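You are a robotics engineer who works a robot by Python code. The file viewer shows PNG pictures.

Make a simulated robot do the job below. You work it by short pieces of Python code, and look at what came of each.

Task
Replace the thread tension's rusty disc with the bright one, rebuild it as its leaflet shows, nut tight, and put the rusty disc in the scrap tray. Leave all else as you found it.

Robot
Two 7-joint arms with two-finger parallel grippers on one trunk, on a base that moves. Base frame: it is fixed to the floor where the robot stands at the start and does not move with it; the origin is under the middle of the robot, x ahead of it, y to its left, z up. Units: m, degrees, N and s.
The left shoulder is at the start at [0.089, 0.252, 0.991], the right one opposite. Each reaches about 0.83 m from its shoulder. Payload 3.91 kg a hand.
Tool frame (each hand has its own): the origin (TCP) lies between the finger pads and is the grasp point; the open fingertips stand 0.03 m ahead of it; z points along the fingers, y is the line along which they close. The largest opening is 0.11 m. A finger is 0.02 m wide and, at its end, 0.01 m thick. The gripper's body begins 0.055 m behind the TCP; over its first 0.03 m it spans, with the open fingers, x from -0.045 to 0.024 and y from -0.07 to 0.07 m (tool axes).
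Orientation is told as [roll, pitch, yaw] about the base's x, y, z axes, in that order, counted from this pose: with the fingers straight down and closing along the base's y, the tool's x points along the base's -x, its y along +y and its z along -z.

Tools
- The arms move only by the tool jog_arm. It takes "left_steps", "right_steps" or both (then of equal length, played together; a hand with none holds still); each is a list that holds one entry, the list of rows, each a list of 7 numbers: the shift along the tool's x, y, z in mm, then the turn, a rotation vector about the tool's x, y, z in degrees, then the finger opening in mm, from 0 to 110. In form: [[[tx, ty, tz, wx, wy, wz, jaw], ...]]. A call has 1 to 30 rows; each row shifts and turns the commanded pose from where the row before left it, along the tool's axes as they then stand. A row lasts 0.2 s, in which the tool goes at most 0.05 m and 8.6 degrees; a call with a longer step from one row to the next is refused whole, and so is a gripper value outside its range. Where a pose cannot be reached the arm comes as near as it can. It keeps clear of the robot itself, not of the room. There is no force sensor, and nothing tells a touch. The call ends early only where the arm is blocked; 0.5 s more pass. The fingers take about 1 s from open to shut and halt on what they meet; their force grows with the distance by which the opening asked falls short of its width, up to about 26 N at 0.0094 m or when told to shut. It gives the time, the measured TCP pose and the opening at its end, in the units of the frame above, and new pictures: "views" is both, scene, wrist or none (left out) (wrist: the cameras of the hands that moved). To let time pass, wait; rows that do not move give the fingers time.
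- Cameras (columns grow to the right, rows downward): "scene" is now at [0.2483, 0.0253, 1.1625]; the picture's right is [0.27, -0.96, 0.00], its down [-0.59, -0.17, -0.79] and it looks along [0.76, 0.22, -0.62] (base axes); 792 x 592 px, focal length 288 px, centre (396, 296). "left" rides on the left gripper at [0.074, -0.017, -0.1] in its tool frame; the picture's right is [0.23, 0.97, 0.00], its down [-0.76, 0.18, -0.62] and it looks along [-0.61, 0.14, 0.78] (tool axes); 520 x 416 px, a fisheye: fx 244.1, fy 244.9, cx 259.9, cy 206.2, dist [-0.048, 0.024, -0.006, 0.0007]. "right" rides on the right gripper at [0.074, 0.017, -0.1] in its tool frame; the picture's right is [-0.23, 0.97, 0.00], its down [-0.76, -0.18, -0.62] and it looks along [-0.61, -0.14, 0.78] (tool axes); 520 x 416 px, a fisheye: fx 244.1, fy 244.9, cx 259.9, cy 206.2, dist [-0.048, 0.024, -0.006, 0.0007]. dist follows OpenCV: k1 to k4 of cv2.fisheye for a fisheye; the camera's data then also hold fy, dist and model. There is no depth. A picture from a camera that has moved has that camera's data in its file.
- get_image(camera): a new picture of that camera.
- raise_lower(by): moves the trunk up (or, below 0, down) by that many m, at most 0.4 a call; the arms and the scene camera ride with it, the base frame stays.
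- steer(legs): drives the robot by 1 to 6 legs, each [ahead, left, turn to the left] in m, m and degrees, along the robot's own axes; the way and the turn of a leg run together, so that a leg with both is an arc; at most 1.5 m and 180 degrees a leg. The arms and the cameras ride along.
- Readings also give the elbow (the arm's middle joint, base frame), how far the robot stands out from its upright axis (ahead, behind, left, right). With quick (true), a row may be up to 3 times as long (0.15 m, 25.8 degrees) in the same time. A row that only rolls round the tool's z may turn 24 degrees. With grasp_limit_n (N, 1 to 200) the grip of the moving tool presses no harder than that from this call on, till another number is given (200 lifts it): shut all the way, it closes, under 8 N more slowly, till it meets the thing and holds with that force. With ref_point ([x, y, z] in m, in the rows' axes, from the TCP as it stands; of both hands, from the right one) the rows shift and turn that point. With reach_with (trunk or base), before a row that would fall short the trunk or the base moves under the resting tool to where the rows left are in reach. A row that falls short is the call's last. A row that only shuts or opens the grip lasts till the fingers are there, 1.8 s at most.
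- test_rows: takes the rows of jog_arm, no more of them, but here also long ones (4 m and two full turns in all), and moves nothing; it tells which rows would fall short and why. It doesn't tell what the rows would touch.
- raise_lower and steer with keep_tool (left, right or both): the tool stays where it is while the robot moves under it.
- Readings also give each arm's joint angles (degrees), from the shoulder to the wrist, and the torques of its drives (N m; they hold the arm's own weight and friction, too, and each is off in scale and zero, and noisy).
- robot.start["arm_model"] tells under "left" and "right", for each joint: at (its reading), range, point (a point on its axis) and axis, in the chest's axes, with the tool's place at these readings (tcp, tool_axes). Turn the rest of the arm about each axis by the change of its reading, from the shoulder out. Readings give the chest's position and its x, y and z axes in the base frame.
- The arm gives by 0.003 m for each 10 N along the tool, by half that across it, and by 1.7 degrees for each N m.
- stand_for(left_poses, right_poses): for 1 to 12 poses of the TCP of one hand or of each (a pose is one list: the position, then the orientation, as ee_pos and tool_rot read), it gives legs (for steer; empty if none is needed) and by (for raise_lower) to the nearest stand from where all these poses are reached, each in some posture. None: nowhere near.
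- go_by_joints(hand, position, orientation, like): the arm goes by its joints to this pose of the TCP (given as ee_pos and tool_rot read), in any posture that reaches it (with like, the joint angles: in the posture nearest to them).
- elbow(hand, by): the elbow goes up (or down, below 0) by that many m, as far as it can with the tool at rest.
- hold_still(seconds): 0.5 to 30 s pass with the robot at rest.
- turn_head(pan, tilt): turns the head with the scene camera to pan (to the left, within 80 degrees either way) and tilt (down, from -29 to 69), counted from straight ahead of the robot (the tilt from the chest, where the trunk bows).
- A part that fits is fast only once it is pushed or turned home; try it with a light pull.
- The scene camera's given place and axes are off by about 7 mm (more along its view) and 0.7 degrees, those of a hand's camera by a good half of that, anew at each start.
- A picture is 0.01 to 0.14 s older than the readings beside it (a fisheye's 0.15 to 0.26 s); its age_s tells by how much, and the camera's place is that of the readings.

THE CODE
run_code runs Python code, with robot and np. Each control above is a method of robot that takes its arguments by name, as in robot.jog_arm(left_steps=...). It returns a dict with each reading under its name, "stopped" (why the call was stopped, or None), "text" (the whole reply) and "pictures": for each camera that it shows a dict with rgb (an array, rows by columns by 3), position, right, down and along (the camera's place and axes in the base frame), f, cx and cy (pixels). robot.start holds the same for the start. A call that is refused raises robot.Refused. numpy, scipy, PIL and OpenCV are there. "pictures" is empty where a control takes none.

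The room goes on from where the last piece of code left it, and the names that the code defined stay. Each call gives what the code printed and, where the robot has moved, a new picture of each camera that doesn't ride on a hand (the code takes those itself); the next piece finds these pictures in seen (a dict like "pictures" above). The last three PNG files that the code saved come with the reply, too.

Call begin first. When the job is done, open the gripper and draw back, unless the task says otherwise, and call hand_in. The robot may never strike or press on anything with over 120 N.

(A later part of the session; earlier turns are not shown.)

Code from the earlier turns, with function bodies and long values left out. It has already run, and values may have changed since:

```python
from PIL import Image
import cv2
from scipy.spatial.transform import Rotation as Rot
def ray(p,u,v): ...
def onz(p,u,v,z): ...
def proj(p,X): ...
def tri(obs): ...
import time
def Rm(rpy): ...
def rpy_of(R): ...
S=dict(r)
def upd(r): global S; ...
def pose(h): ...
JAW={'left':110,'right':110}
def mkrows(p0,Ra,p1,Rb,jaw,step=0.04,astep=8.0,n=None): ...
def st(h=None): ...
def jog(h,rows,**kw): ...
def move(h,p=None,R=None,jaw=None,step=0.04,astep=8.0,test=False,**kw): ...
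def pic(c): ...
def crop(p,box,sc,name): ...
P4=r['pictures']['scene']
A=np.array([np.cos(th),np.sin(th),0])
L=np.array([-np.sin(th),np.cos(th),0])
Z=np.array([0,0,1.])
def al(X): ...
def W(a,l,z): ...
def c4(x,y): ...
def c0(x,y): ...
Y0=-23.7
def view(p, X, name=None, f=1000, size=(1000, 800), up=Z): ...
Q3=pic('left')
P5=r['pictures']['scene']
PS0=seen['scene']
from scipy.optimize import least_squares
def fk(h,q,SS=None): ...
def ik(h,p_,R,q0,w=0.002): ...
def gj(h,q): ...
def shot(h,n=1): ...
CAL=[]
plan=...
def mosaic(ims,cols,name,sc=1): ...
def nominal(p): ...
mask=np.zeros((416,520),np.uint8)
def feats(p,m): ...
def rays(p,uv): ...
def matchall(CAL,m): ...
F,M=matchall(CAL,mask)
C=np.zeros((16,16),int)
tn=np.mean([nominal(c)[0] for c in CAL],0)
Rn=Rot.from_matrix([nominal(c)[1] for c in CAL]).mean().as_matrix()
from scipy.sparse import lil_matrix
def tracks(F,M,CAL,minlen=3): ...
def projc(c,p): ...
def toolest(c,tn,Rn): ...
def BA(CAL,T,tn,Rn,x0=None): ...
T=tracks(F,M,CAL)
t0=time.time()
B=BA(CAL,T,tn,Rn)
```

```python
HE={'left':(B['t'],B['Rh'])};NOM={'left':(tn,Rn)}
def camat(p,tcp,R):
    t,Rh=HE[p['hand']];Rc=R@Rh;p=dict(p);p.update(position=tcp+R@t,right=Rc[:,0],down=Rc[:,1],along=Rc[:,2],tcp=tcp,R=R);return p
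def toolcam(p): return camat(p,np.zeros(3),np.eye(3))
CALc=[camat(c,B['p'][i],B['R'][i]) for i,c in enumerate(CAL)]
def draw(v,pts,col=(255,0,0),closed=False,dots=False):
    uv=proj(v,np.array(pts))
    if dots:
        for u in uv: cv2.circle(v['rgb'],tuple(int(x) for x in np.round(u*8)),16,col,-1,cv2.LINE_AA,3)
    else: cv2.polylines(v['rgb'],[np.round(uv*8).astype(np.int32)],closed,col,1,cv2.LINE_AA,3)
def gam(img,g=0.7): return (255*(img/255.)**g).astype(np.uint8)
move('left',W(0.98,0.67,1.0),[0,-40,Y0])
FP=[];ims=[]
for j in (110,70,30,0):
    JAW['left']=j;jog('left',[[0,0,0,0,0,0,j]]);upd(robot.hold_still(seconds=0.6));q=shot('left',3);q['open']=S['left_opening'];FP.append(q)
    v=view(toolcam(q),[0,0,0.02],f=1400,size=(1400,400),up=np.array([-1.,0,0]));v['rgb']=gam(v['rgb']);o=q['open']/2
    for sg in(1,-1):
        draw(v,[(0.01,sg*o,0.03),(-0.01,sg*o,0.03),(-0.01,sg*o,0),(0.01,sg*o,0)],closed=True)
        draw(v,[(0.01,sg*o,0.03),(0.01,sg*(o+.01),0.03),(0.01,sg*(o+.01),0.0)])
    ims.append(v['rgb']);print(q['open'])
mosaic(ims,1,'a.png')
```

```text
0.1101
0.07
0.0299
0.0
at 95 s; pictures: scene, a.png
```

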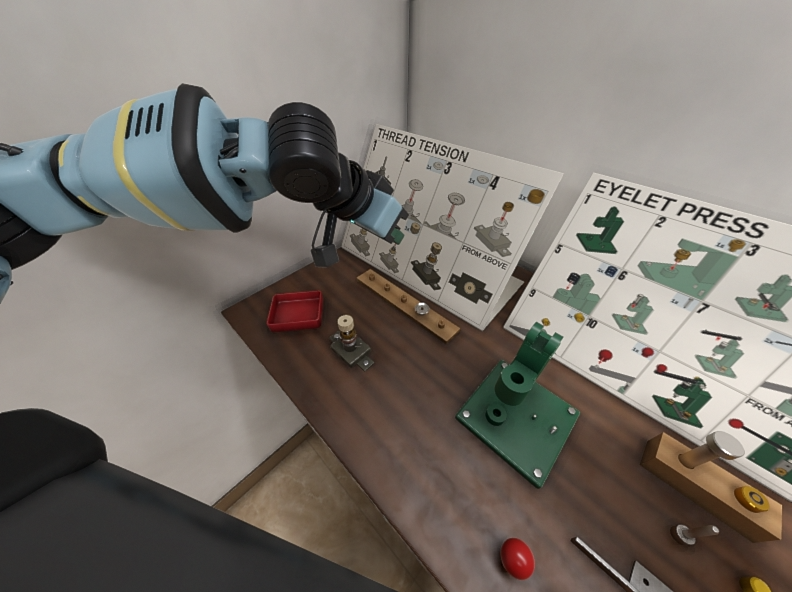

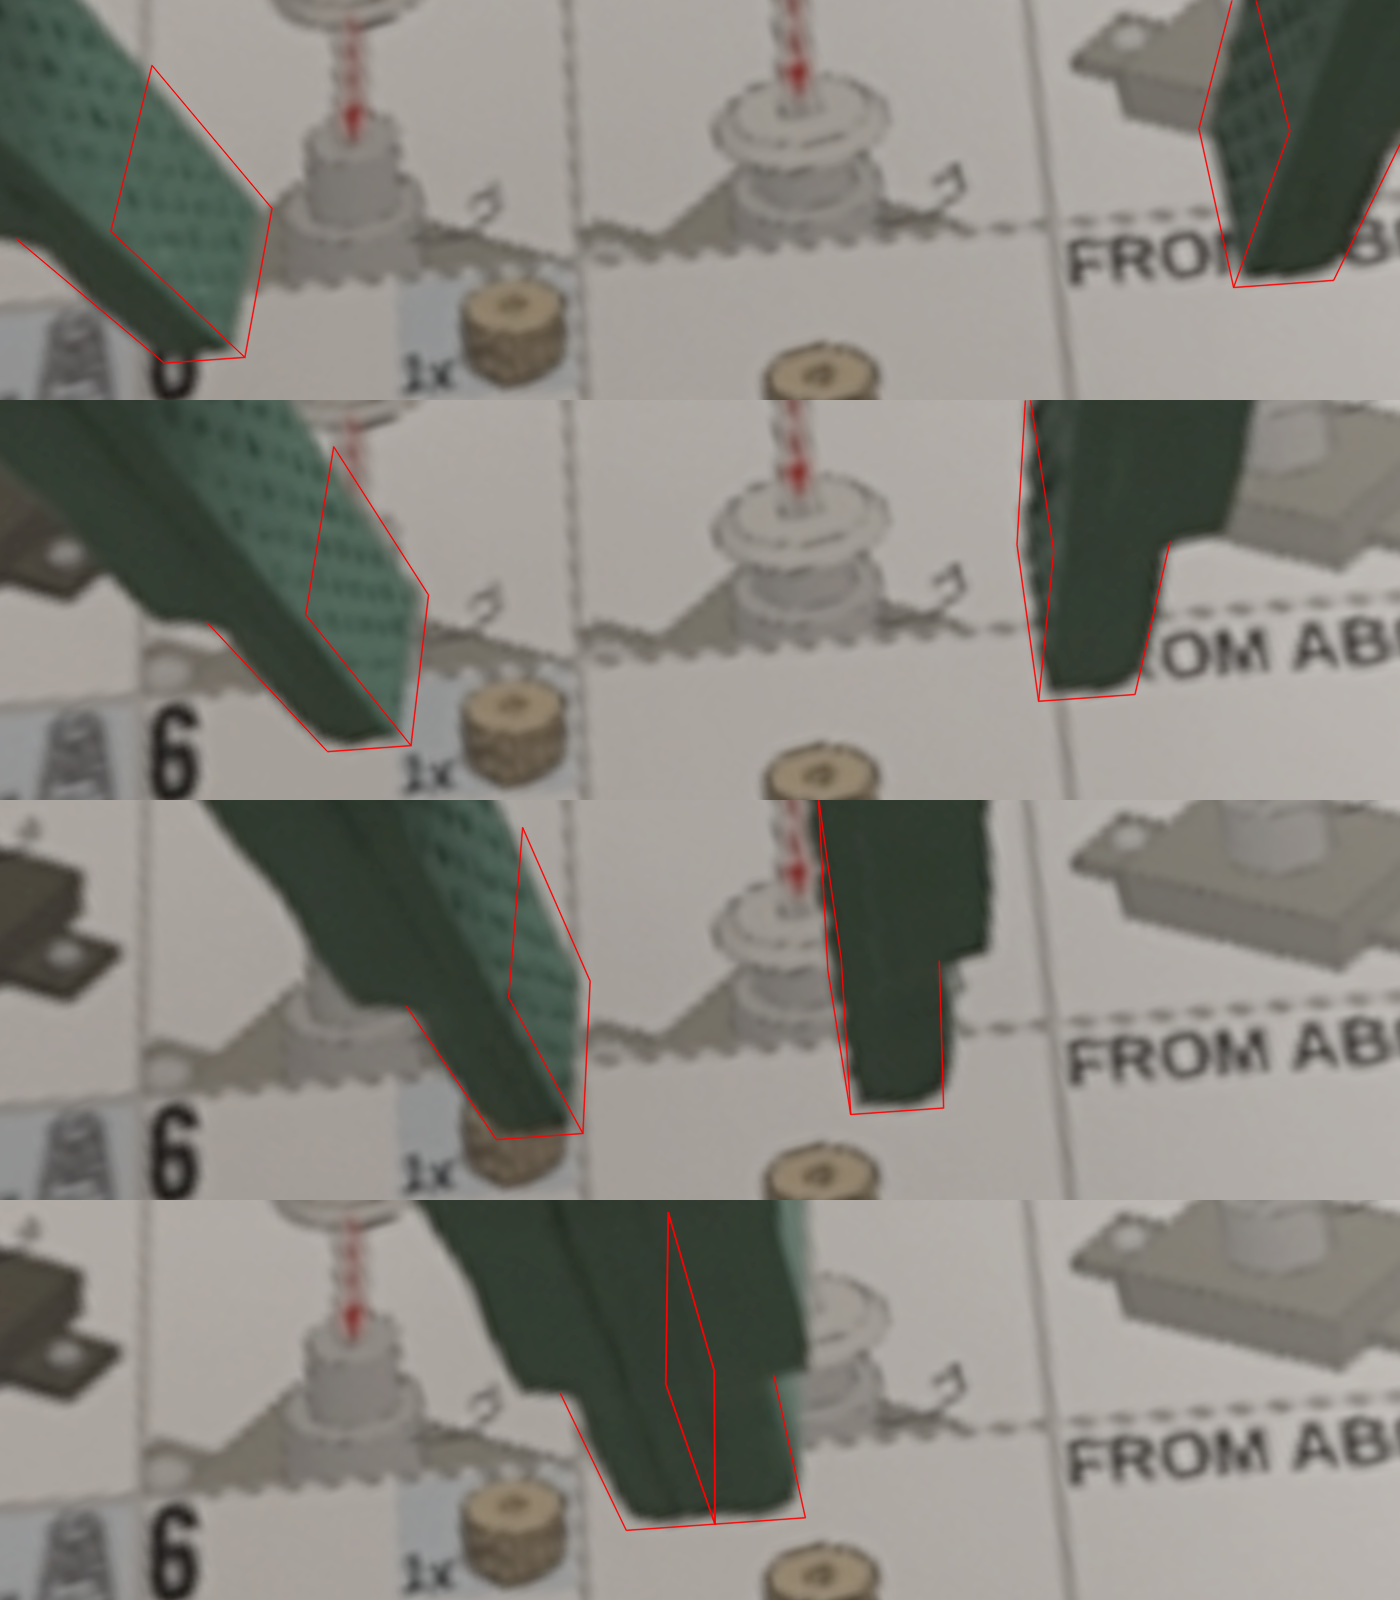

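```python
def ortho(p,C,half=0.02,res=1e-4,ex=None,ey=None):
    ex=-L if ex is None else ex;ey=-A if ey is None else ey
    n=int(round(2*half/res));g=(np.arange(n)-n/2)*res;u,v=np.meshgrid(g,g)
    uv=proj(p,(np.array(C)+u[...,None]*ex+v[...,None]*ey).reshape(-1,3)).reshape(n,n,2).astype(np.float32)
    return cv2.remap(p['rgb'],uv[...,0],uv[...,1],cv2.INTER_CUBIC)
def blob(p,C,rad=0.0045,dark=True):
    C=np.array(C)
    for it in range(4):
        o=ortho(p,C,0.008).astype(float).mean(2);n=len(o);g=(np.arange(n)-n/2)*1e-4;u,v=np.meshgrid(g,g);rr=np.hypot(u,v)
        bg=np.median(o[(rr>rad)&(rr<rad+.002)]);w=(bg-o) if dark else (o-bg);w=np.clip(w/(0.5*w[rr<rad].max()),0.3,1)-0.3;w*=rr<rad
        C=C-L*(w*u).sum()/w.sum()-A*(w*v).sum()/w.sum()
    return proj(p,C)[0]
X=W(0.865,0.665,0.892)
idx=[0,1,2,3,4,5,6,7,8,9,13,15]
obs=[(CALc[i],*uv) for i,uv in zip([0,2,8],[(260,139),(267,144),(257,151)])]
X,e=tri(obs);print(al(X),e)
for it in range(3):
    X,e=tri([(CALc[i],*blob(CALc[i],X)) for i in idx]);print(al(X),np.array(e).T)
NUT=X
mosaic([ortho(CALc[i],X,0.016) for i in idx],4,'a.png')
Xa=np.array([al(x) for x in B['X']]);print(np.sort(Xa[(Xa[:,0]<1.05)&(Xa[:,2]<0.83),2]).round(4))
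```

```text
[0.861  0.6612 0.8848] [array([0.2, 2. ]), array([ 1.5, -1.1]), array([-0.3, -0.9])]
[0.8616 0.6616 0.8871] [[ 0.1  0.1 -0.  -0.1  0.1 -0.1 -0.  -0.1  0.3 -0.5 -0.1 -0.1]
 [ 0.1 -0.  -0.2  0.1  0.2  0.  -0.1  0.  -0.  -0.3  0.2  0.1]]
[0.8616 0.6616 0.8871] [[ 0.1  0.1 -0.  -0.1  0.1 -0.1 -0.  -0.1  0.3 -0.5 -0.1 -0.1]
 [ 0.1 -0.  -0.2  0.1  0.2  0.  -0.1  0.  -0.  -0.3  0.2  0.1]]
[0.8616 0.6616 0.8871] [[ 0.1  0.1 -0.  -0.1  0.1 -0.1 -0.  -0.1  0.3 -0.5 -0.1 -0.1]
 [ 0.1 -0.  -0.2  0.1  0.2  0.  -0.1  0.  -0.  -0.3  0.2  0.1]]
[0.6958 0.7594 0.7786 0.788  0.7893 0.7909 0.7919 0.7941 0.7957 0.796
 0.7961 0.7972 0.7986 0.7991 0.7991 0.8    0.8009 0.8013 0.8013 0.802
 0.8021 0.8021 0.8021 0.8022 0.8024 0.8027 0.8027 0.8028 0.8033 0.8038
 0.8038 0.8039 0.8041 0.8044 0.8047 0.8049 0.8049 0.805  0.8052 0.8054
 0.8057 0.8057 0.8064 0.8068 0.807  0.8075 0.8077 0.8078 0.8082 0.8082
 0.8083 0.8083 0.8083 0.8085 0.8087 0.8088 0.8092 0.8094 0.8096 0.8098
 0.8099 0.8104 0.8104 0.8105 0.8107 0.8109 0.8111 0.8114 0.8115 0.8116
 0.8117 0.8125 0.8137 0.8137 0.8139 0.8146 0.8149 0.8152 0.8153 0.816
 0.8161 0.8169 0.817  0.8171 0.8172 0.8172 0.8175 0.8176 0.8181 0.819
 0.819  0.8196 0.8204 0.8206 0.8206 0.821  0.8211 0.8212 0.8213 0.822
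 0.8222 0.8224 0.8225 0.8228 0.823  0.823  0.8231 0.8235 0.8237 0.8237
 0.8239 0.8239 0.8239 0.824  0.824  0.8241 0.8242 0.8244 0.8245 0.8246
 0.8246 0.8254 0.8257 0.8257 0.8259 0.8261 0.8268 0.8285 0.8288 0.8294]
at 95 s; pictures: a.png
```

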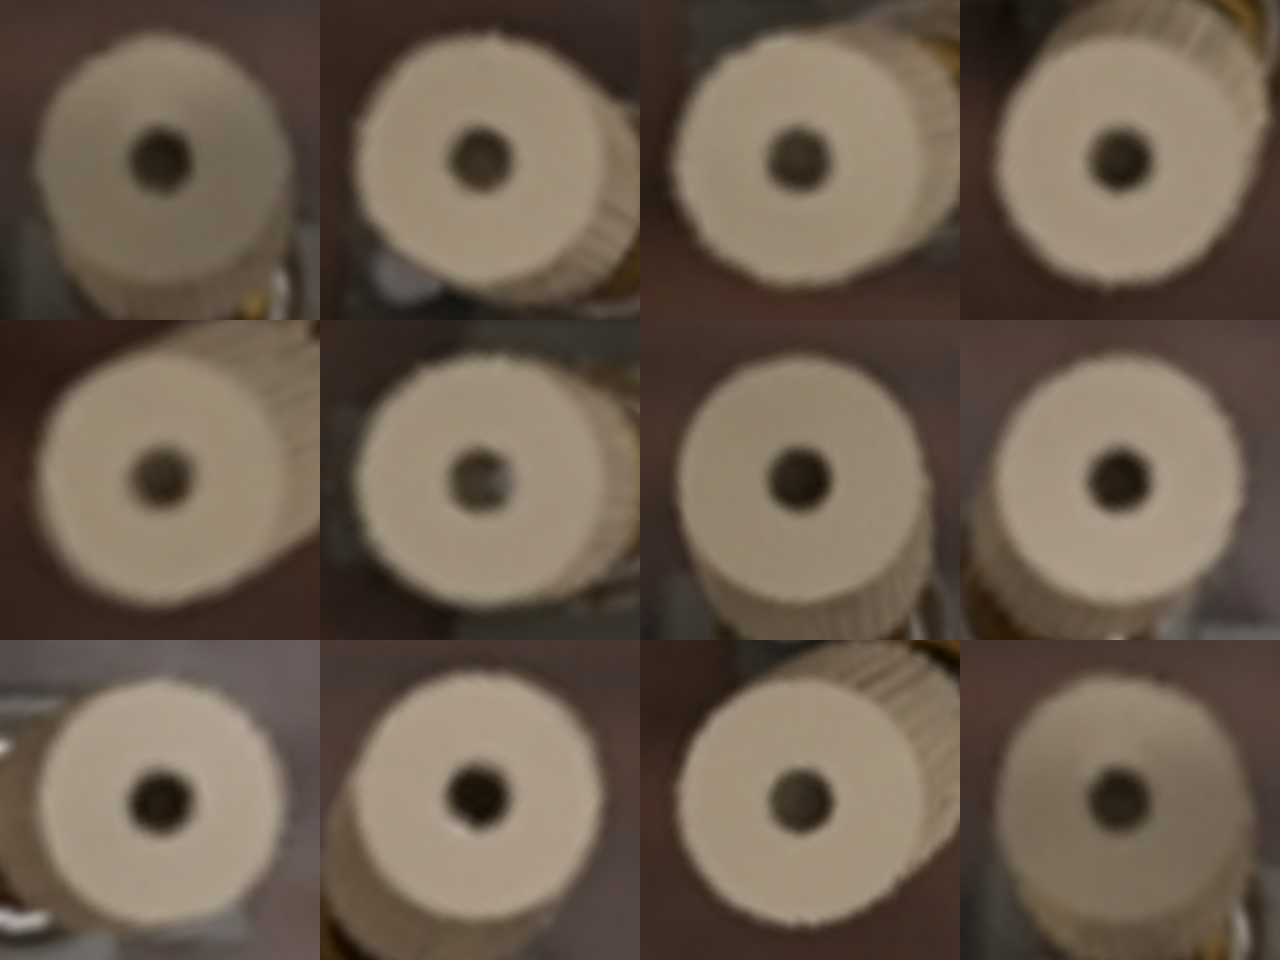

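```python
MAPX=[];MAPD=[]
for k,(X_,d) in enumerate(T):
    e=np.linalg.norm(B['e'][B['pi']==k],axis=1);Xk=B['X'][k];xa=al(Xk)
    if (e<0.7).sum()<3: continue
    if np.hypot(xa[0]-.8616,xa[1]-.6616)<0.02 and xa[2]>0.835: continue
    if np.hypot(xa[0]-1.012,xa[1]-.62)<0.02: continue
    for (i,uv),ee in zip(d.items(),e):
        if ee<0.7:
            for j in np.where(np.abs(F[i][0]-uv).max(1)<1e-6)[0]: MAPX.append(Xk);MAPD.append(F[i][1][j])
MAPX=np.array(MAPX);MAPD=np.array(MAPD);print(len(MAPX))
def localize(p,mask=None,sig=0.45,gate=6,verbose=True):
    h=p['hand'];t0,R0_=toolest(p,*NOM[h]);t,Rh=HE[h]
    if mask is None:
        mask=np.zeros((416,520),np.uint8);cv2.circle(mask,(260,206),245,255,-1)
        tc=toolcam(p);o=p.get('open',0.11)/2
        for sg in(1,-1):
            P_=[(x,sg*(o+y),z) for x in(-.012,.012) for y,z in((-.002,.033),(.012,.033),(.02,0),(-.002,-.055),(.025,-.055))]
            cv2.fillConvexPoly(mask,cv2.convexHull(proj(tc,np.array(P_)).astype(np.int32)),0)
        P_=[(0.026,y,-.052) for y in np.linspace(-.08,.08,15)];e=proj(tc,np.array(P_));e=e[np.argsort(e[:,0])]
        cv2.fillPoly(mask,[np.r_[e,[[520,300],[520,416],[0,416],[0,300]]].astype(np.int32)],0)
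    uv,d=feats(p,mask);pr=proj(camat(p,t0,R0_),MAPX)
    D=np.linalg.norm(uv[:,None]-pr[None],axis=2)<gate;prs=[]
    for i in np.where(D.any(1))[0]:
        js=np.where(D[i])[0];dd=np.linalg.norm(MAPD[js]-d[i],axis=1)
        if dd.min()<230: prs.append((i,js[dd.argmin()]))
    if len(prs)<4:
        print('loc: few');return camat(p,t0,R0_)
    prs=np.array(prs);U=uv[prs[:,0]];X=MAPX[prs[:,1]]
    def g(x): return camat(p,t0+x[:3]*1e-3,Rot.from_rotvec(x[3:],degrees=True).as_matrix()@R0_)
    x=np.zeros(6)
    for s0 in (1.5,0.35):
        def f(x):
            e=(proj(g(x),X)-U)/s0;s=np.sum(e**2,1,keepdims=True);e=e*np.sqrt(np.log1p(s/2)*2/np.maximum(s,1e-12))
            return np.r_[e.ravel(),x[:3]/sig,x[3:]/(0.07*sig/0.45)]
        r=least_squares(f,x,diff_step=None);x=r.x
    e=np.linalg.norm(proj(g(x),X)-U,axis=1);sd=np.sqrt(np.diag(np.linalg.inv(r.jac.T@r.jac)))
    out=g(x)
    if verbose: print('loc n',(e<0.8).sum(),'/',len(e),'corr',x.round(2),'sd',sd[:3].round(2),'tcp',al(out['tcp']),rpy_of(out['R']).round(2))
    return out
def fill(p,h):
    p=dict(p);tn,Rn=NOM[h];Rc=np.stack([p['right'],p['down'],p['along']],1);R=Rot.from_matrix(Rc@Rn.T).as_matrix();p.update(hand=h,R=R,tcp=p['position']-R@tn);return p
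Q3c=localize(fill(Q3,'left'),sig=3,gate=10)
def side(p,C,name=None,half=0.04,res=1e-4,grid=True,g=0.7):
    # vertical plane through C facing the camera
    d=np.array(C)-p['position'];d[2]=0;d/=np.linalg.norm(d);ex=np.cross(d,Z)
    o=gam(ortho(p,C,half,res,ex=ex,ey=-Z),g).copy();n=len(o)
    if grid:
        for zz in np.arange(np.ceil((C[2]-half)*200)/200,C[2]+half,0.005):
            y=int(round(n/2-(zz-C[2])/res));cv2.line(o,(0,y),(25,y),(255,255,0),1);cv2.line(o,(n-25,y),(n,y),(255,255,0),1);cv2.putText(o,'%.3f'%zz,(28,y+4),0,0.4,(255,255,0),1,cv2.LINE_AA)
        for y in range(0,n,20): cv2.line(o,(n//2,y),(n//2,y+4),(0,255,255),1)
    if name: Image.fromarray(o).save(name)
    return o
side(Q3c,W(0.8616,0.6616,0.855),'a.png',half=0.04,res=0.8e-4);print(al(Q3c['position']))
```

```text
1957
loc n 90 / 107 corr [-1.13 -0.49 -0.54  0.25  0.91  0.23] sd [0.3  0.37 0.74] tcp [0.8548 0.6764 0.9193] [ -0.3  -67.17 -23.49]
[0.7251 0.6557 0.89  ]
at 95 s; pictures: a.png
```

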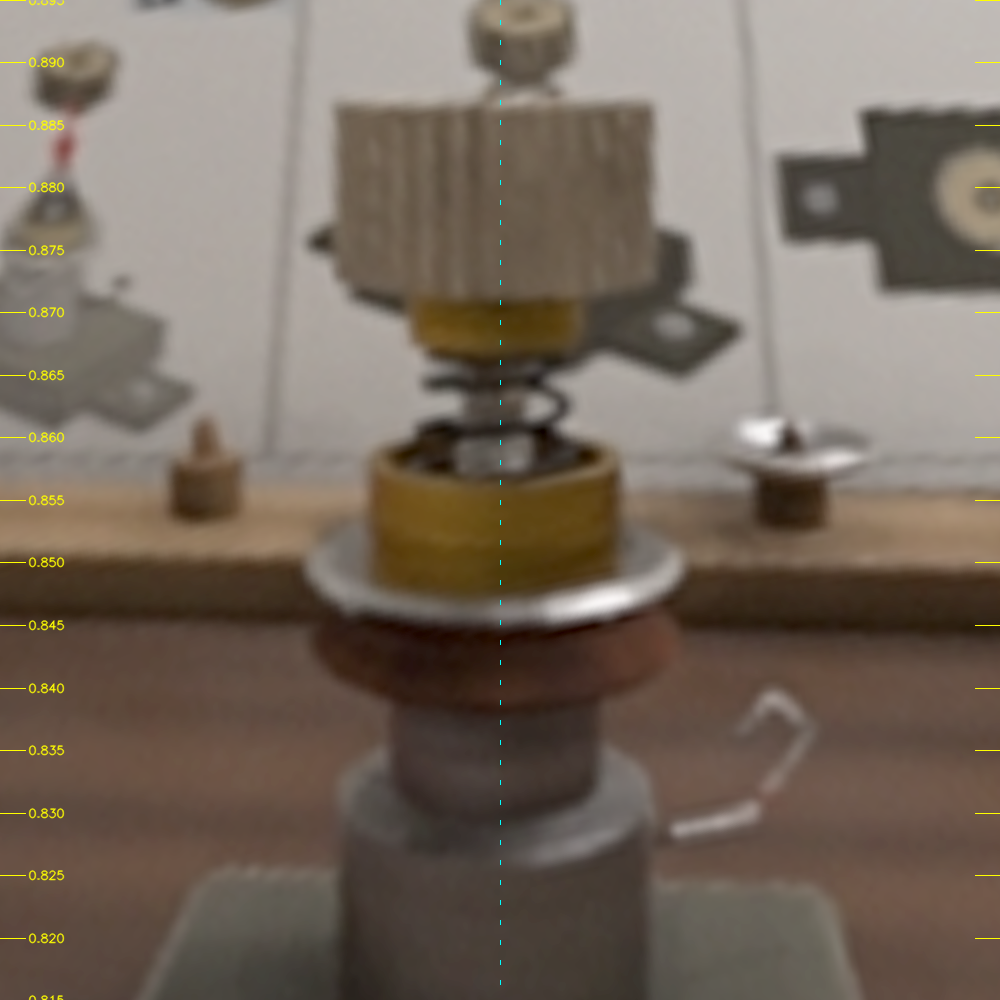

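```python
X,e=tri([(P4,437,275),(P5,274,27),(PS0,553,313)]);print('press top',al(X),e)
X,e=tri([(P4,434,313),(P5,294,90),(PS0,532,367)]);print('press nose',al(X),e)
vs=[view(CALc[i],W(1.012,0.665,0.82),f=1000,size=(1400,330)) for i in (11,12)]+[view(Q3c,W(1.012,0.665,0.82),f=1500,size=(1400,330))]+[view(CALc[2],W(1.012,0.665,0.82),f=1400,size=(1400,330),up=A)]
mosaic([gam(v['rgb']) for v in vs],1,'a.png')
Image.fromarray(gam(ortho(CALc[10],W(0.88,0.75,0.80),0.2,4e-4))).save('b.png')
```

```text
press top [0.9749 0.4191 0.9905] [array([0.4, 0.3]), array([-0.7, -0. ]), array([ 0.1, -0.2])]
press nose [0.9315 0.4055 0.9351] [array([0.6, 0.4]), array([-1.2,  0.4]), array([ 0.8, -0.3])]
at 95 s; pictures: a.png, b.png
```

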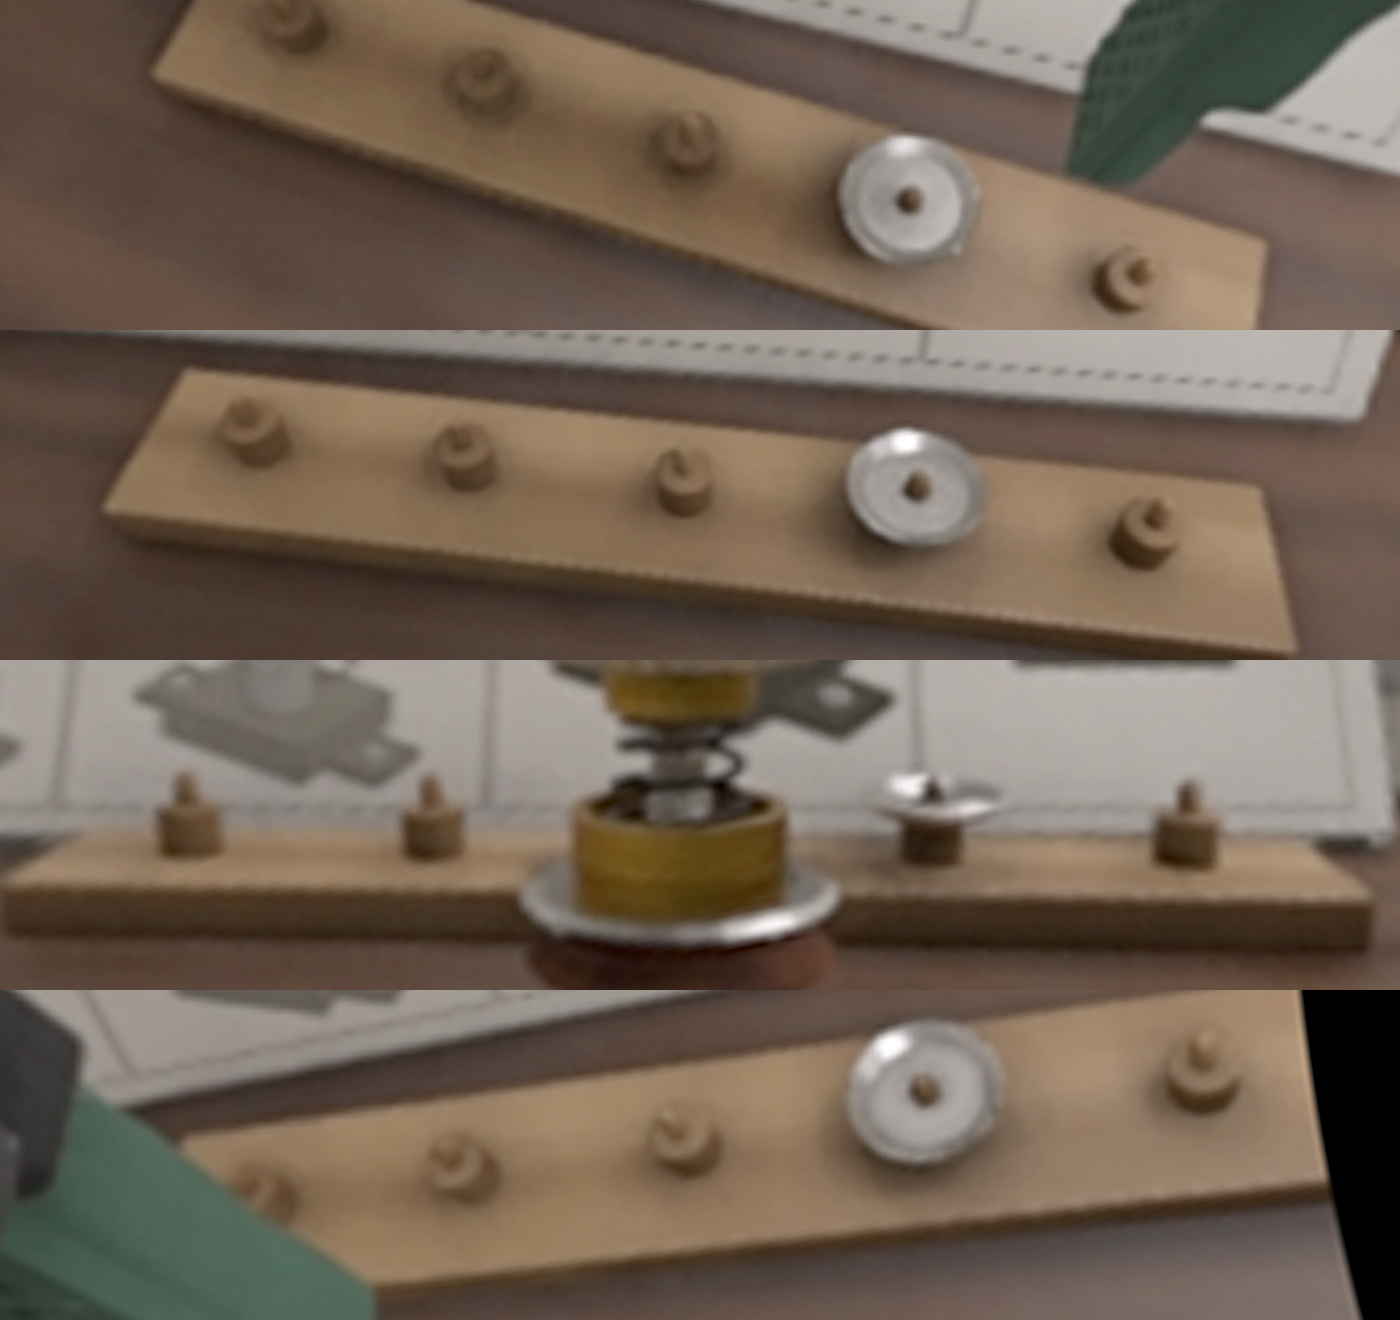

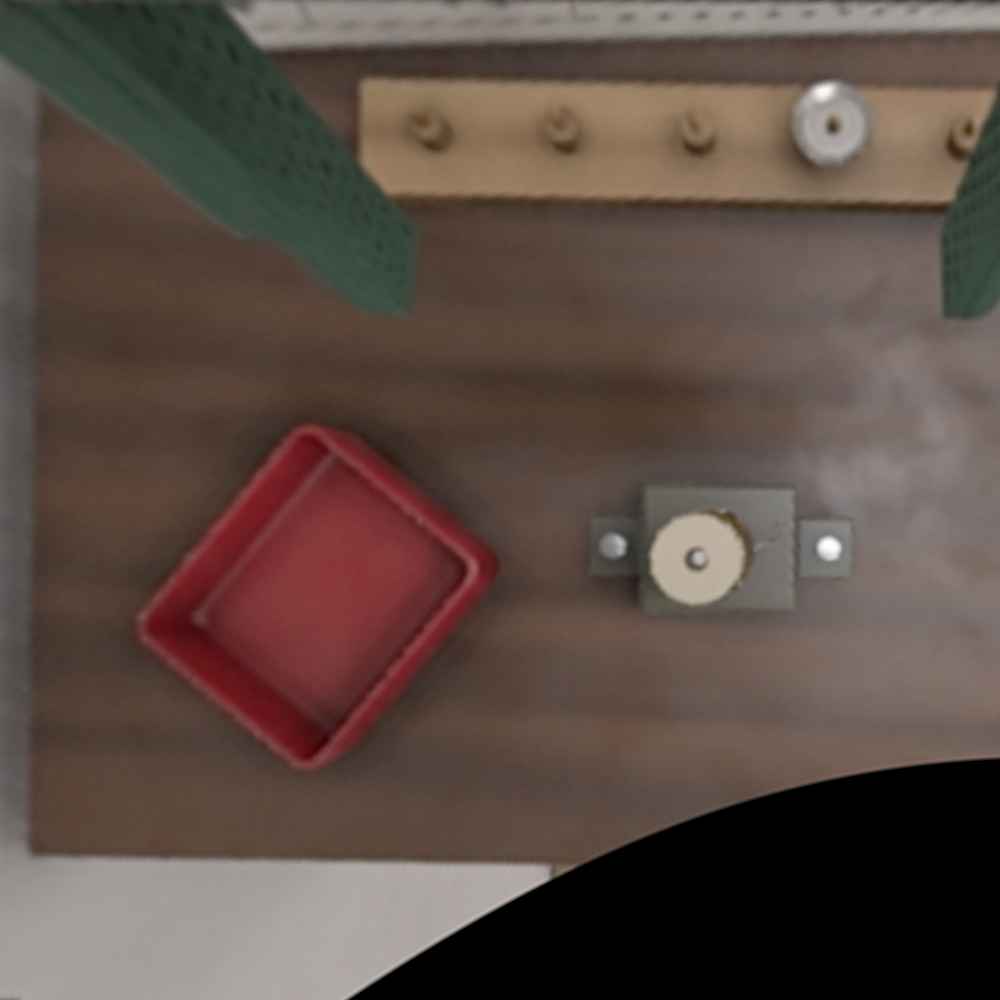

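```python
tips=[[(280,8),(243,408),(186,775),None],[(484,62),(457,436),(430,778),(446,1148)],[(688,126),(683,457),None,(674,1115)],[(910,197),(919,482),(935,782),(922,1085)],[(1142,268),(1159,507),(1191,785),(1206,1042)],
 [(153,73),(105,508),(5,882),None],[None,(1297,650),(1371,898),(1328,1178)],[None,None,(1368,950),None]]
for t in tips[:-1]:
    X,e=tri([(vs[i],x[0],x[1]-330*i) for i,x in enumerate(t) if x]);print(al(X),np.array(e).ravel())
d=ray(vs[2],1368,950-660);print('table',al(vs[2]['position']+d*((X-vs[2]['position'])@A)/(d@A)))
move('left',W(0.97,0.76,1.12),[0,-30,Y0],jaw=60);st('left');print(al(S['left_elbow']))
st('right')
for tg,o in [(W(0.80,0.50,1.08),[0,-20,Y0+60]),(W(0.86,0.66,0.96),[0,-20,Y0+70]),(W(0.86,0.66,0.96),[0,0,Y0+70]),(W(0.80,0.56,0.92),[0,-65,Y0+60])]:
    q,e=ik('right',tg,Rm(o),S['right_joint angles']);print(q.round(0),round(e,1),al(fk('right',q)[2][3]),al(fk('right',q)[2][5]));move('right',tg,o,test=True)
```

```text
[1.0168 0.7679 0.8282] [-1.7 -1.5 -1.3  1.1  3.3  0.8]
[1.0177 0.7187 0.8272] [-3.9  1.3  3.2 -5.9  3.7  3.3 -2.5  3.1]
[1.0194 0.6697 0.8234] [ 2.1 -1.9  0.1 -0.3 -1.3  3.1]
[1.0155 0.619  0.8281] [ 1.8  0.5  0.5 -1.  -1.2  0.6 -1.3  1.1]
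[1.0154 0.5692 0.8276] [ 4.8 -0.8  3.4 -0.5 -1.9  2.  -5.8  3.2]
[0.998  0.7987 0.8113] [ 1.7  0.5  1.  -0.1 -3.  -1.2]
[0.9912 0.5455 0.8146] [-20.5   3.5 -18.1 -11.8  38.3   2.8]
table [0.9912 0.5415 0.8024]
left [1.1937, 0.304, 1.1213] [-0.1, -30.2, -24.1] open 0.0597 q [139.9, 45.7, -84.7, 88.2, 94.0, -80.7, 18.5] elb [0.8799, 0.5201, 1.1767]
[0.5966 0.8299 1.1767]
right [0.9511, -0.2492, 1.1194] [0.2, -0.1, 1.8] open 0.11 q [149.6, 65.1, -80.1, 121.7, -58.4, 112.8, -115.7] elb [0.8165, -0.4921, 1.1769]
[ 146.    5.  -81.  111.  -81.   85. -106.] 0.0 [0.9609 0.204  1.2395] [0.7675 0.4438 1.2586]
right hand would fall short: row 6, 7 (row 6: the arm would meet the robot's body; short by 0.024 m and 2.0 degrees; another posture of the arm reaches the last pose; with reach_with the robot looks for a place from which the rows are in reach)
[ 132.  -13.  -93.   75.  -92.   73. -135.] 0.0 [0.929  0.3042 1.1477] [0.8378 0.599  1.1386]
every row is in reach
[ 129.  -22.  -90.   53.  -82.   90. -149.] 7.8 [0.8905 0.3416 1.1335] [0.8612 0.6485 1.1496]
right hand would fall short: row 13, 14 (row 13: the arm would meet the robot's body; short by 0.023 m and 2.0 degrees; no clear posture reaches the last pose from here; it does with the base 0.071 m ahead and 0.071 to the left; it does with the tool turned by [15.0, 0.0, 0.0] degrees about the base axes; with reach_with the robot looks for a place from which the rows are in reach)
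[ 125.   -4. -110.  126. -163.   87.  -71.] 0.0 [0.9665 0.2659 1.1025] [0.7139 0.4109 1.0004]
every row is in reach
at 96 s; pictures: scene
```

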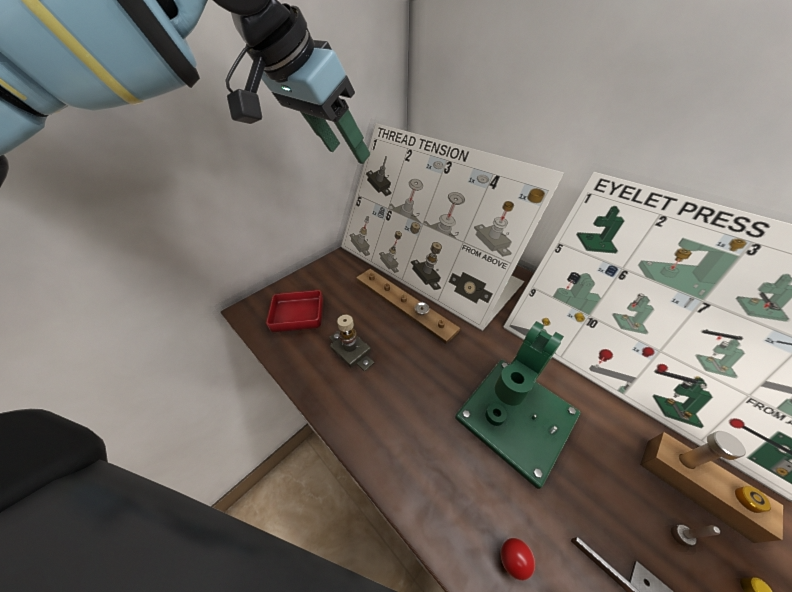

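```python
def clear(h,q=None):
    a,b,pts=fk(h,S[h+'_joint angles'] if q is None else q);ch=[pts[1],pts[3],pts[5],a]
    P_=np.concatenate([np.linspace(ch[i],ch[i+1],12) for i in range(3)]);P_=np.array([al(x) for x in P_])
    lo=np.array([0.915,0.385,0.8]);hi=np.array([0.995,0.43,0.995])
    d=np.linalg.norm(np.maximum(0,np.maximum(lo-P_,P_-hi)),axis=1).min()
    return 'press %.3f wall %.3f'%(d,0.975-P_[:,1].max())
CR=[]
move('right',W(0.90,0.40,1.13),[0,-15,Y0+45]);st('right');print(clear('right'))
planR=[(0.87,0.60,1.02,0,-20,65),(0.865,0.665,0.955,0,-20,70),(0.865,0.665,0.955,0,-22,100),(0.865,0.665,0.955,15,-10,40),(0.865,0.665,0.955,20,0,10),(0.90,0.66,0.96,0,-35,45),(0.87,0.67,0.95,0,-45,70),(0.95,0.64,0.97,0,-25,50),(0.86,0.62,0.97,0,-5,60),(0.86,0.64,0.97,-15,-25,70),(0.865,0.665,0.955,0,-20,70)]
for a_,l_,z_,ro,pi_,ya in planR:
    r=move('right',W(a_,l_,z_),[ro,pi_,Y0+ya])
    if r['stopped']: st('right');break
    upd(robot.hold_still(seconds=0.5))
    CR.append(shot('right',2));print(al(S['right_ee_pos']),S['right_tool_rot'],S['right_joint angles'],clear('right'))
mosaic([c['rgb'][:280] for c in CR],4,'a.png',0.8)
```

```text
right [0.9847, 0.0045, 1.1295] [-0.1, -14.8, 21.4] open 0.11 q [149.8, 25.0, -79.6, 112.2, -70.6, 95.2, -108.8] elb [0.9365, -0.3122, 1.2479]
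press 0.136 wall 0.574
[0.8704 0.6024 1.0219] [-0.1, -20.2, 41.1] [137.2, -2.9, -88.0, 88.1, -89.7, 79.4, -126.5] press 0.178 wall 0.374
[0.8651 0.6632 0.954 ] [0.0, -20.0, 46.4] [126.1, -13.1, -88.5, 73.2, -98.2, 77.1, -136.7] press 0.132 wall 0.310
[0.8645 0.6652 0.9563] [0.1, -21.9, 76.4] [122.7, -10.3, -84.9, 71.9, -92.3, 73.4, -171.9] press 0.119 wall 0.308
[0.8651 0.6659 0.9547] [14.8, -10.1, 16.4] [123.4, -12.7, -85.1, 68.5, -92.1, 77.4, -114.3] press 0.122 wall 0.309
[0.8659 0.6629 0.9557] [20.3, 0.2, -14.0] [122.1, -10.9, -84.1, 70.9, -92.8, 75.6, -82.2] press 0.117 wall 0.310
[0.8992 0.661  0.9583] [-0.1, -35.2, 21.5] [131.9, -11.5, -97.4, 81.3, -112.2, 73.2, -100.8] press 0.143 wall 0.312
[0.8711 0.6687 0.951 ] [0.3, -45.1, 46.2] [129.4, -5.0, -99.2, 92.5, -123.3, 55.9, -111.6] press 0.118 wall 0.304
[0.9508 0.6408 0.9698] [0.0, -24.7, 26.0] [132.3, -6.6, -95.6, 74.1, -97.9, 73.1, -120.7] press 0.155 wall 0.333
[0.8593 0.6206 0.9695] [-0.2, -5.3, 36.4] [125.4, -13.8, -82.0, 70.8, -92.2, 94.7, -129.9] press 0.130 wall 0.354
[0.8606 0.6403 0.9707] [-14.9, -24.8, 46.2] [127.8, -13.9, -86.5, 83.1, -112.4, 90.2, -124.6] press 0.130 wall 0.335
[0.864  0.6639 0.9549] [0.2, -20.3, 46.4] [122.1, -13.5, -81.6, 73.7, -105.0, 83.0, -137.6] press 0.105 wall 0.311
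at 119 s; pictures: scene, a.png
```

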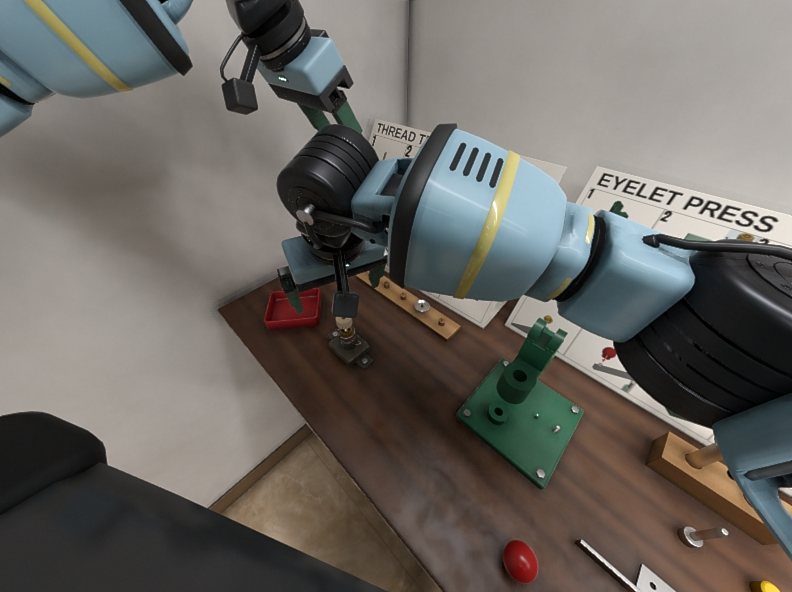

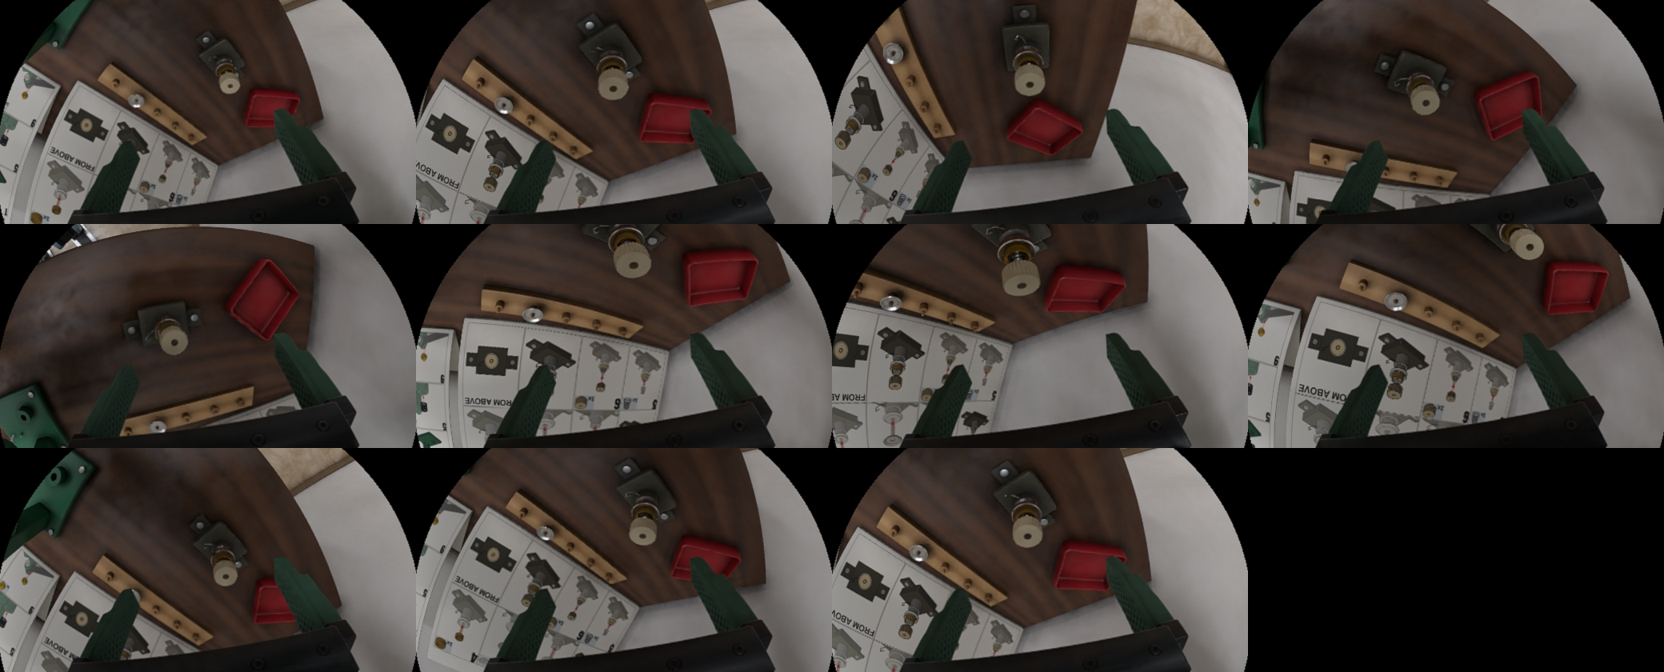

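```python
tnr=np.array([0.0735,0.017,-0.1007]);print(np.mean([nominal(c)[0] for c in CR],0))
tn=(np.mean([nominal(c)[0] for c in CAL],0)*16+np.mean([nominal(c)[0] for c in CR],0)*[1,-1,1]*11)/27;tnr=tn*[1,-1,1];print(tn)
Rnr=Rot.from_matrix([nominal(c)[1] for c in CR]).mean().as_matrix()
NOM={'left':(tn,Rn),'right':(tnr,Rnr)}
ALL=CAL+CR
maskR=mask[:,::-1].copy();maskR=cv2.erode(maskR,np.ones((9,9),np.uint8))
F=F[:16]+[feats(c,maskR) for c in CR]
HE['right']=(tnr,Rnr)
ALLc=CALc+[camat(c,*toolest(c,tnr,Rnr)) for c in CR]
def matchF(F,P,tol):
    M=[]
    for i in range(len(P)):
      for j in range(i+1,len(P)):
        ms=cv2.BFMatcher().knnMatch(F[i][1],F[j][1],k=2)
        for a,b in ms:
            if a.distance<0.75*b.distance:
                X,e=tri([(P[i],*F[i][0][a.queryIdx]),(P[j],*F[j][0][a.trainIdx])])
                if np.abs(e).max()<tol and 0.75<X[2]<1.15 and 0.7<al(X)[0]<1.3 and 0.3<al(X)[1]<0.97: M.append((i,a.queryIdx,j,a.trainIdx))
    return M
def BA2(CAL,T):
    import scipy.sparse as sp, scipy.sparse.linalg as spl
    from scipy.optimize._numdiff import approx_derivative,group_columns
    n=len(CAL);hi=np.array([c['hand']=='right' for c in CAL]).astype(int)
    te=[toolest(c,*NOM[c['hand']]) for c in CAL];tp=np.array([t[0] for t in te]);tR=np.array([t[1] for t in te])
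    ci=np.array([i for X,d in T for i in d]);pi=np.array([k for k,(X,d) in enumerate(T) for i in d]);uv=np.array([d[i] for X,d in T for i in d]);X0=np.array([X for X,d in T])
    tn2=np.array([NOM[h][0] for h in('left','right')]);Rn2=np.array([NOM[h][1] for h in('left','right')])
    def unpack(x):
        he=x[:12].reshape(2,6);t=tn2+he[:,:3]*1e-3;Rh=Rn2@Rot.from_rotvec(he[:,3:],degrees=True).as_matrix()
        d=x[12:12+6*n].reshape(n,6);R=Rot.from_rotvec(d[:,3:],degrees=True).as_matrix()@tR
        return t,Rh,tp+d[:,:3]*1e-3,R,d,X0+x[12+6*n:].reshape(-1,3)*1e-3
    def err(x):
        t,Rh,p_,R,d,X=unpack(x);Rc=R@Rh[hi];o=p_+np.einsum('nij,nj->ni',R,t[hi])
        return projc(np.einsum('nji,nj->ni',Rc[ci],X[pi]-o[ci]),CAL[0])-uv,d
    def f(x):
        e,d=err(x);e=e/0.3;s=np.sum(e**2,1,keepdims=True);e=e*np.sqrt(np.log1p(s/2)*2/np.maximum(s,1e-12))
        return np.r_[e.ravel(),(d/[.38,.38,.38,.06,.06,.06]).ravel(),x[:12]/([5,5,5,.6,.6,.6]*2)]
    N=12+6*n+3*len(T);m=len(ci);J=lil_matrix((2*m+6*n+12,N),dtype=int)
    for k in range(m):
        J[2*k:2*k+2,6*hi[ci[k]]:6*hi[ci[k]]+6]=1;J[2*k:2*k+2,12+6*ci[k]:18+6*ci[k]]=1;J[2*k:2*k+2,12+6*n+3*pi[k]:15+6*n+3*pi[k]]=1
    for k in range(6*n):J[2*m+k,12+k]=1
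    for k in range(12):J[2*m+6*n+k,k]=1
    J=J.tocsr();g=group_columns(J);x=np.zeros(N);lam=1e-2
    for k,h in enumerate(('left','right')): x[6*k:6*k+6]=np.r_[(HE[h][0]-NOM[h][0])*1e3,Rot.from_matrix(NOM[h][1].T@HE[h][1]).as_rotvec(degrees=True)]
    r=f(x)
    for it in range(80):
        Jm=approx_derivative(f,x,method='2-point',abs_step=1e-4,sparsity=(J,g));H=(Jm.T@Jm).tocsc();b=Jm.T@r
        while True:
            dx=-spl.spsolve(H+lam*sp.identity(N,format='csc'),b);r2=f(x+dx)
            if r2@r2<r@r or lam>1e5: break
            lam*=5
        imp=r@r-r2@r2;x=x+dx;r=r2;lam=max(lam/5,1e-5)
        if imp<3e-2:break
    t,Rh,p_,R,d,X=unpack(x);e=err(x)[0]
    sd=np.sqrt(np.diag(spl.splu((H+1e-6*sp.identity(N)).tocsc()).solve(np.eye(N)[:,:12])[:12]))
    print('it',it,'median',np.median(np.linalg.norm(e,axis=1)),'he',x[:12].round(2),'sd',sd.round(2),'rms',d.std(0))
    return dict(t=t,Rh=Rh,p=p_,R=R,X=X,x=x,e=e,ci=ci,pi=pi)
for tol in (7,1.0):
    M=matchF(F,ALLc,tol);T=tracks(F,M,ALLc);print(len(M),len(T))
    B=BA2(ALL,T);HE={'left':(B['t'][0],B['Rh'][0]),'right':(B['t'][1],B['Rh'][1])}
    ALLc=[camat(c,B['p'][i],B['R'][i]) for i,c in enumerate(ALL)]
X,e=tri([(ALLc[i],*blob(ALLc[i],NUT)) for i in idx+list(range(16,27))]);print(al(X),np.array(e).T);NUT=X
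FR=[];ims=[]
move('right',W(0.95,0.62,1.0),[0,-40,Y0+35]);print(clear('right'))
def fingers(v,o,tcp=np.zeros(3),R=np.eye(3),col=(255,0,0)):
    for sg in(1,-1):
        draw(v,np.array([(0.01,sg*o,0.03),(-0.01,sg*o,0.03),(-0.01,sg*o,0),(0.01,sg*o,0)])@R.T+tcp,col,closed=True)
        draw(v,np.array([(0.01,sg*o,0.03),(0.01,sg*(o+.01),0.03),(0.01,sg*(o+.01),0.0)])@R.T+tcp,col)
for j in (110,30,0):
    JAW['right']=j;jog('right',[[0,0,0,0,0,0,j]]);upd(robot.hold_still(seconds=0.6));q=shot('right',3);q['open']=S['right_opening'];FR.append(q)
for q in FR+[FP[2]]:
    v=view(toolcam(q),[0,0,0.02],f=1400,size=(1400,400),up=np.array([-1.,0,0]));v['rgb']=gam(v['rgb']);fingers(v,q['open']/2);ims.append(v['rgb'])
mosaic(ims,1,'a.png')
```

```text
[ 0.0736  0.0171 -0.1001]
[ 0.0736 -0.0171 -0.1004]
14489 826
it 70 median 0.22204896016666265 he [ 3.67 -3.7  -6.79 -0.18 -0.01  0.32 -3.74  4.65  2.74 -0.27  0.18 -0.19] sd [0.2  0.17 0.37 0.03 0.04 0.04 0.29 0.23 0.37 0.04 0.05 0.04] rms [0.398  0.3859 0.2609 0.0306 0.0284 0.0427]
13118 995
it 46 median 0.2144869349624604 he [ 3.64 -3.65 -6.9  -0.19 -0.02  0.33 -3.94  4.73  2.67 -0.26  0.15 -0.18] sd [0.19 0.16 0.37 0.03 0.04 0.04 0.28 0.22 0.37 0.03 0.05 0.04] rms [0.4055 0.3685 0.2716 0.0352 0.0314 0.0499]
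[0.8617 0.6616 0.8868] [[ 0.  -0.1 -0.1 -0.1 -0.  -0.3 -0.1 -0.1  0.2 -0.6 -0.2 -0.2 -0.   0.3
   0.1 -0.1 -0.2  0.2  0.2  0.1 -0.   0.1  0.2]
 [ 0.1  0.1 -0.1 -0.1  0.   0.1 -0.1  0.1 -0.1 -0.4 -0.   0.   0.   0.
   0.1 -0.  -0.2  0.2  0.1 -0.  -0.   0.3 -0.1]]
press 0.136 wall 0.354
at 125 s; pictures: scene, a.png
```

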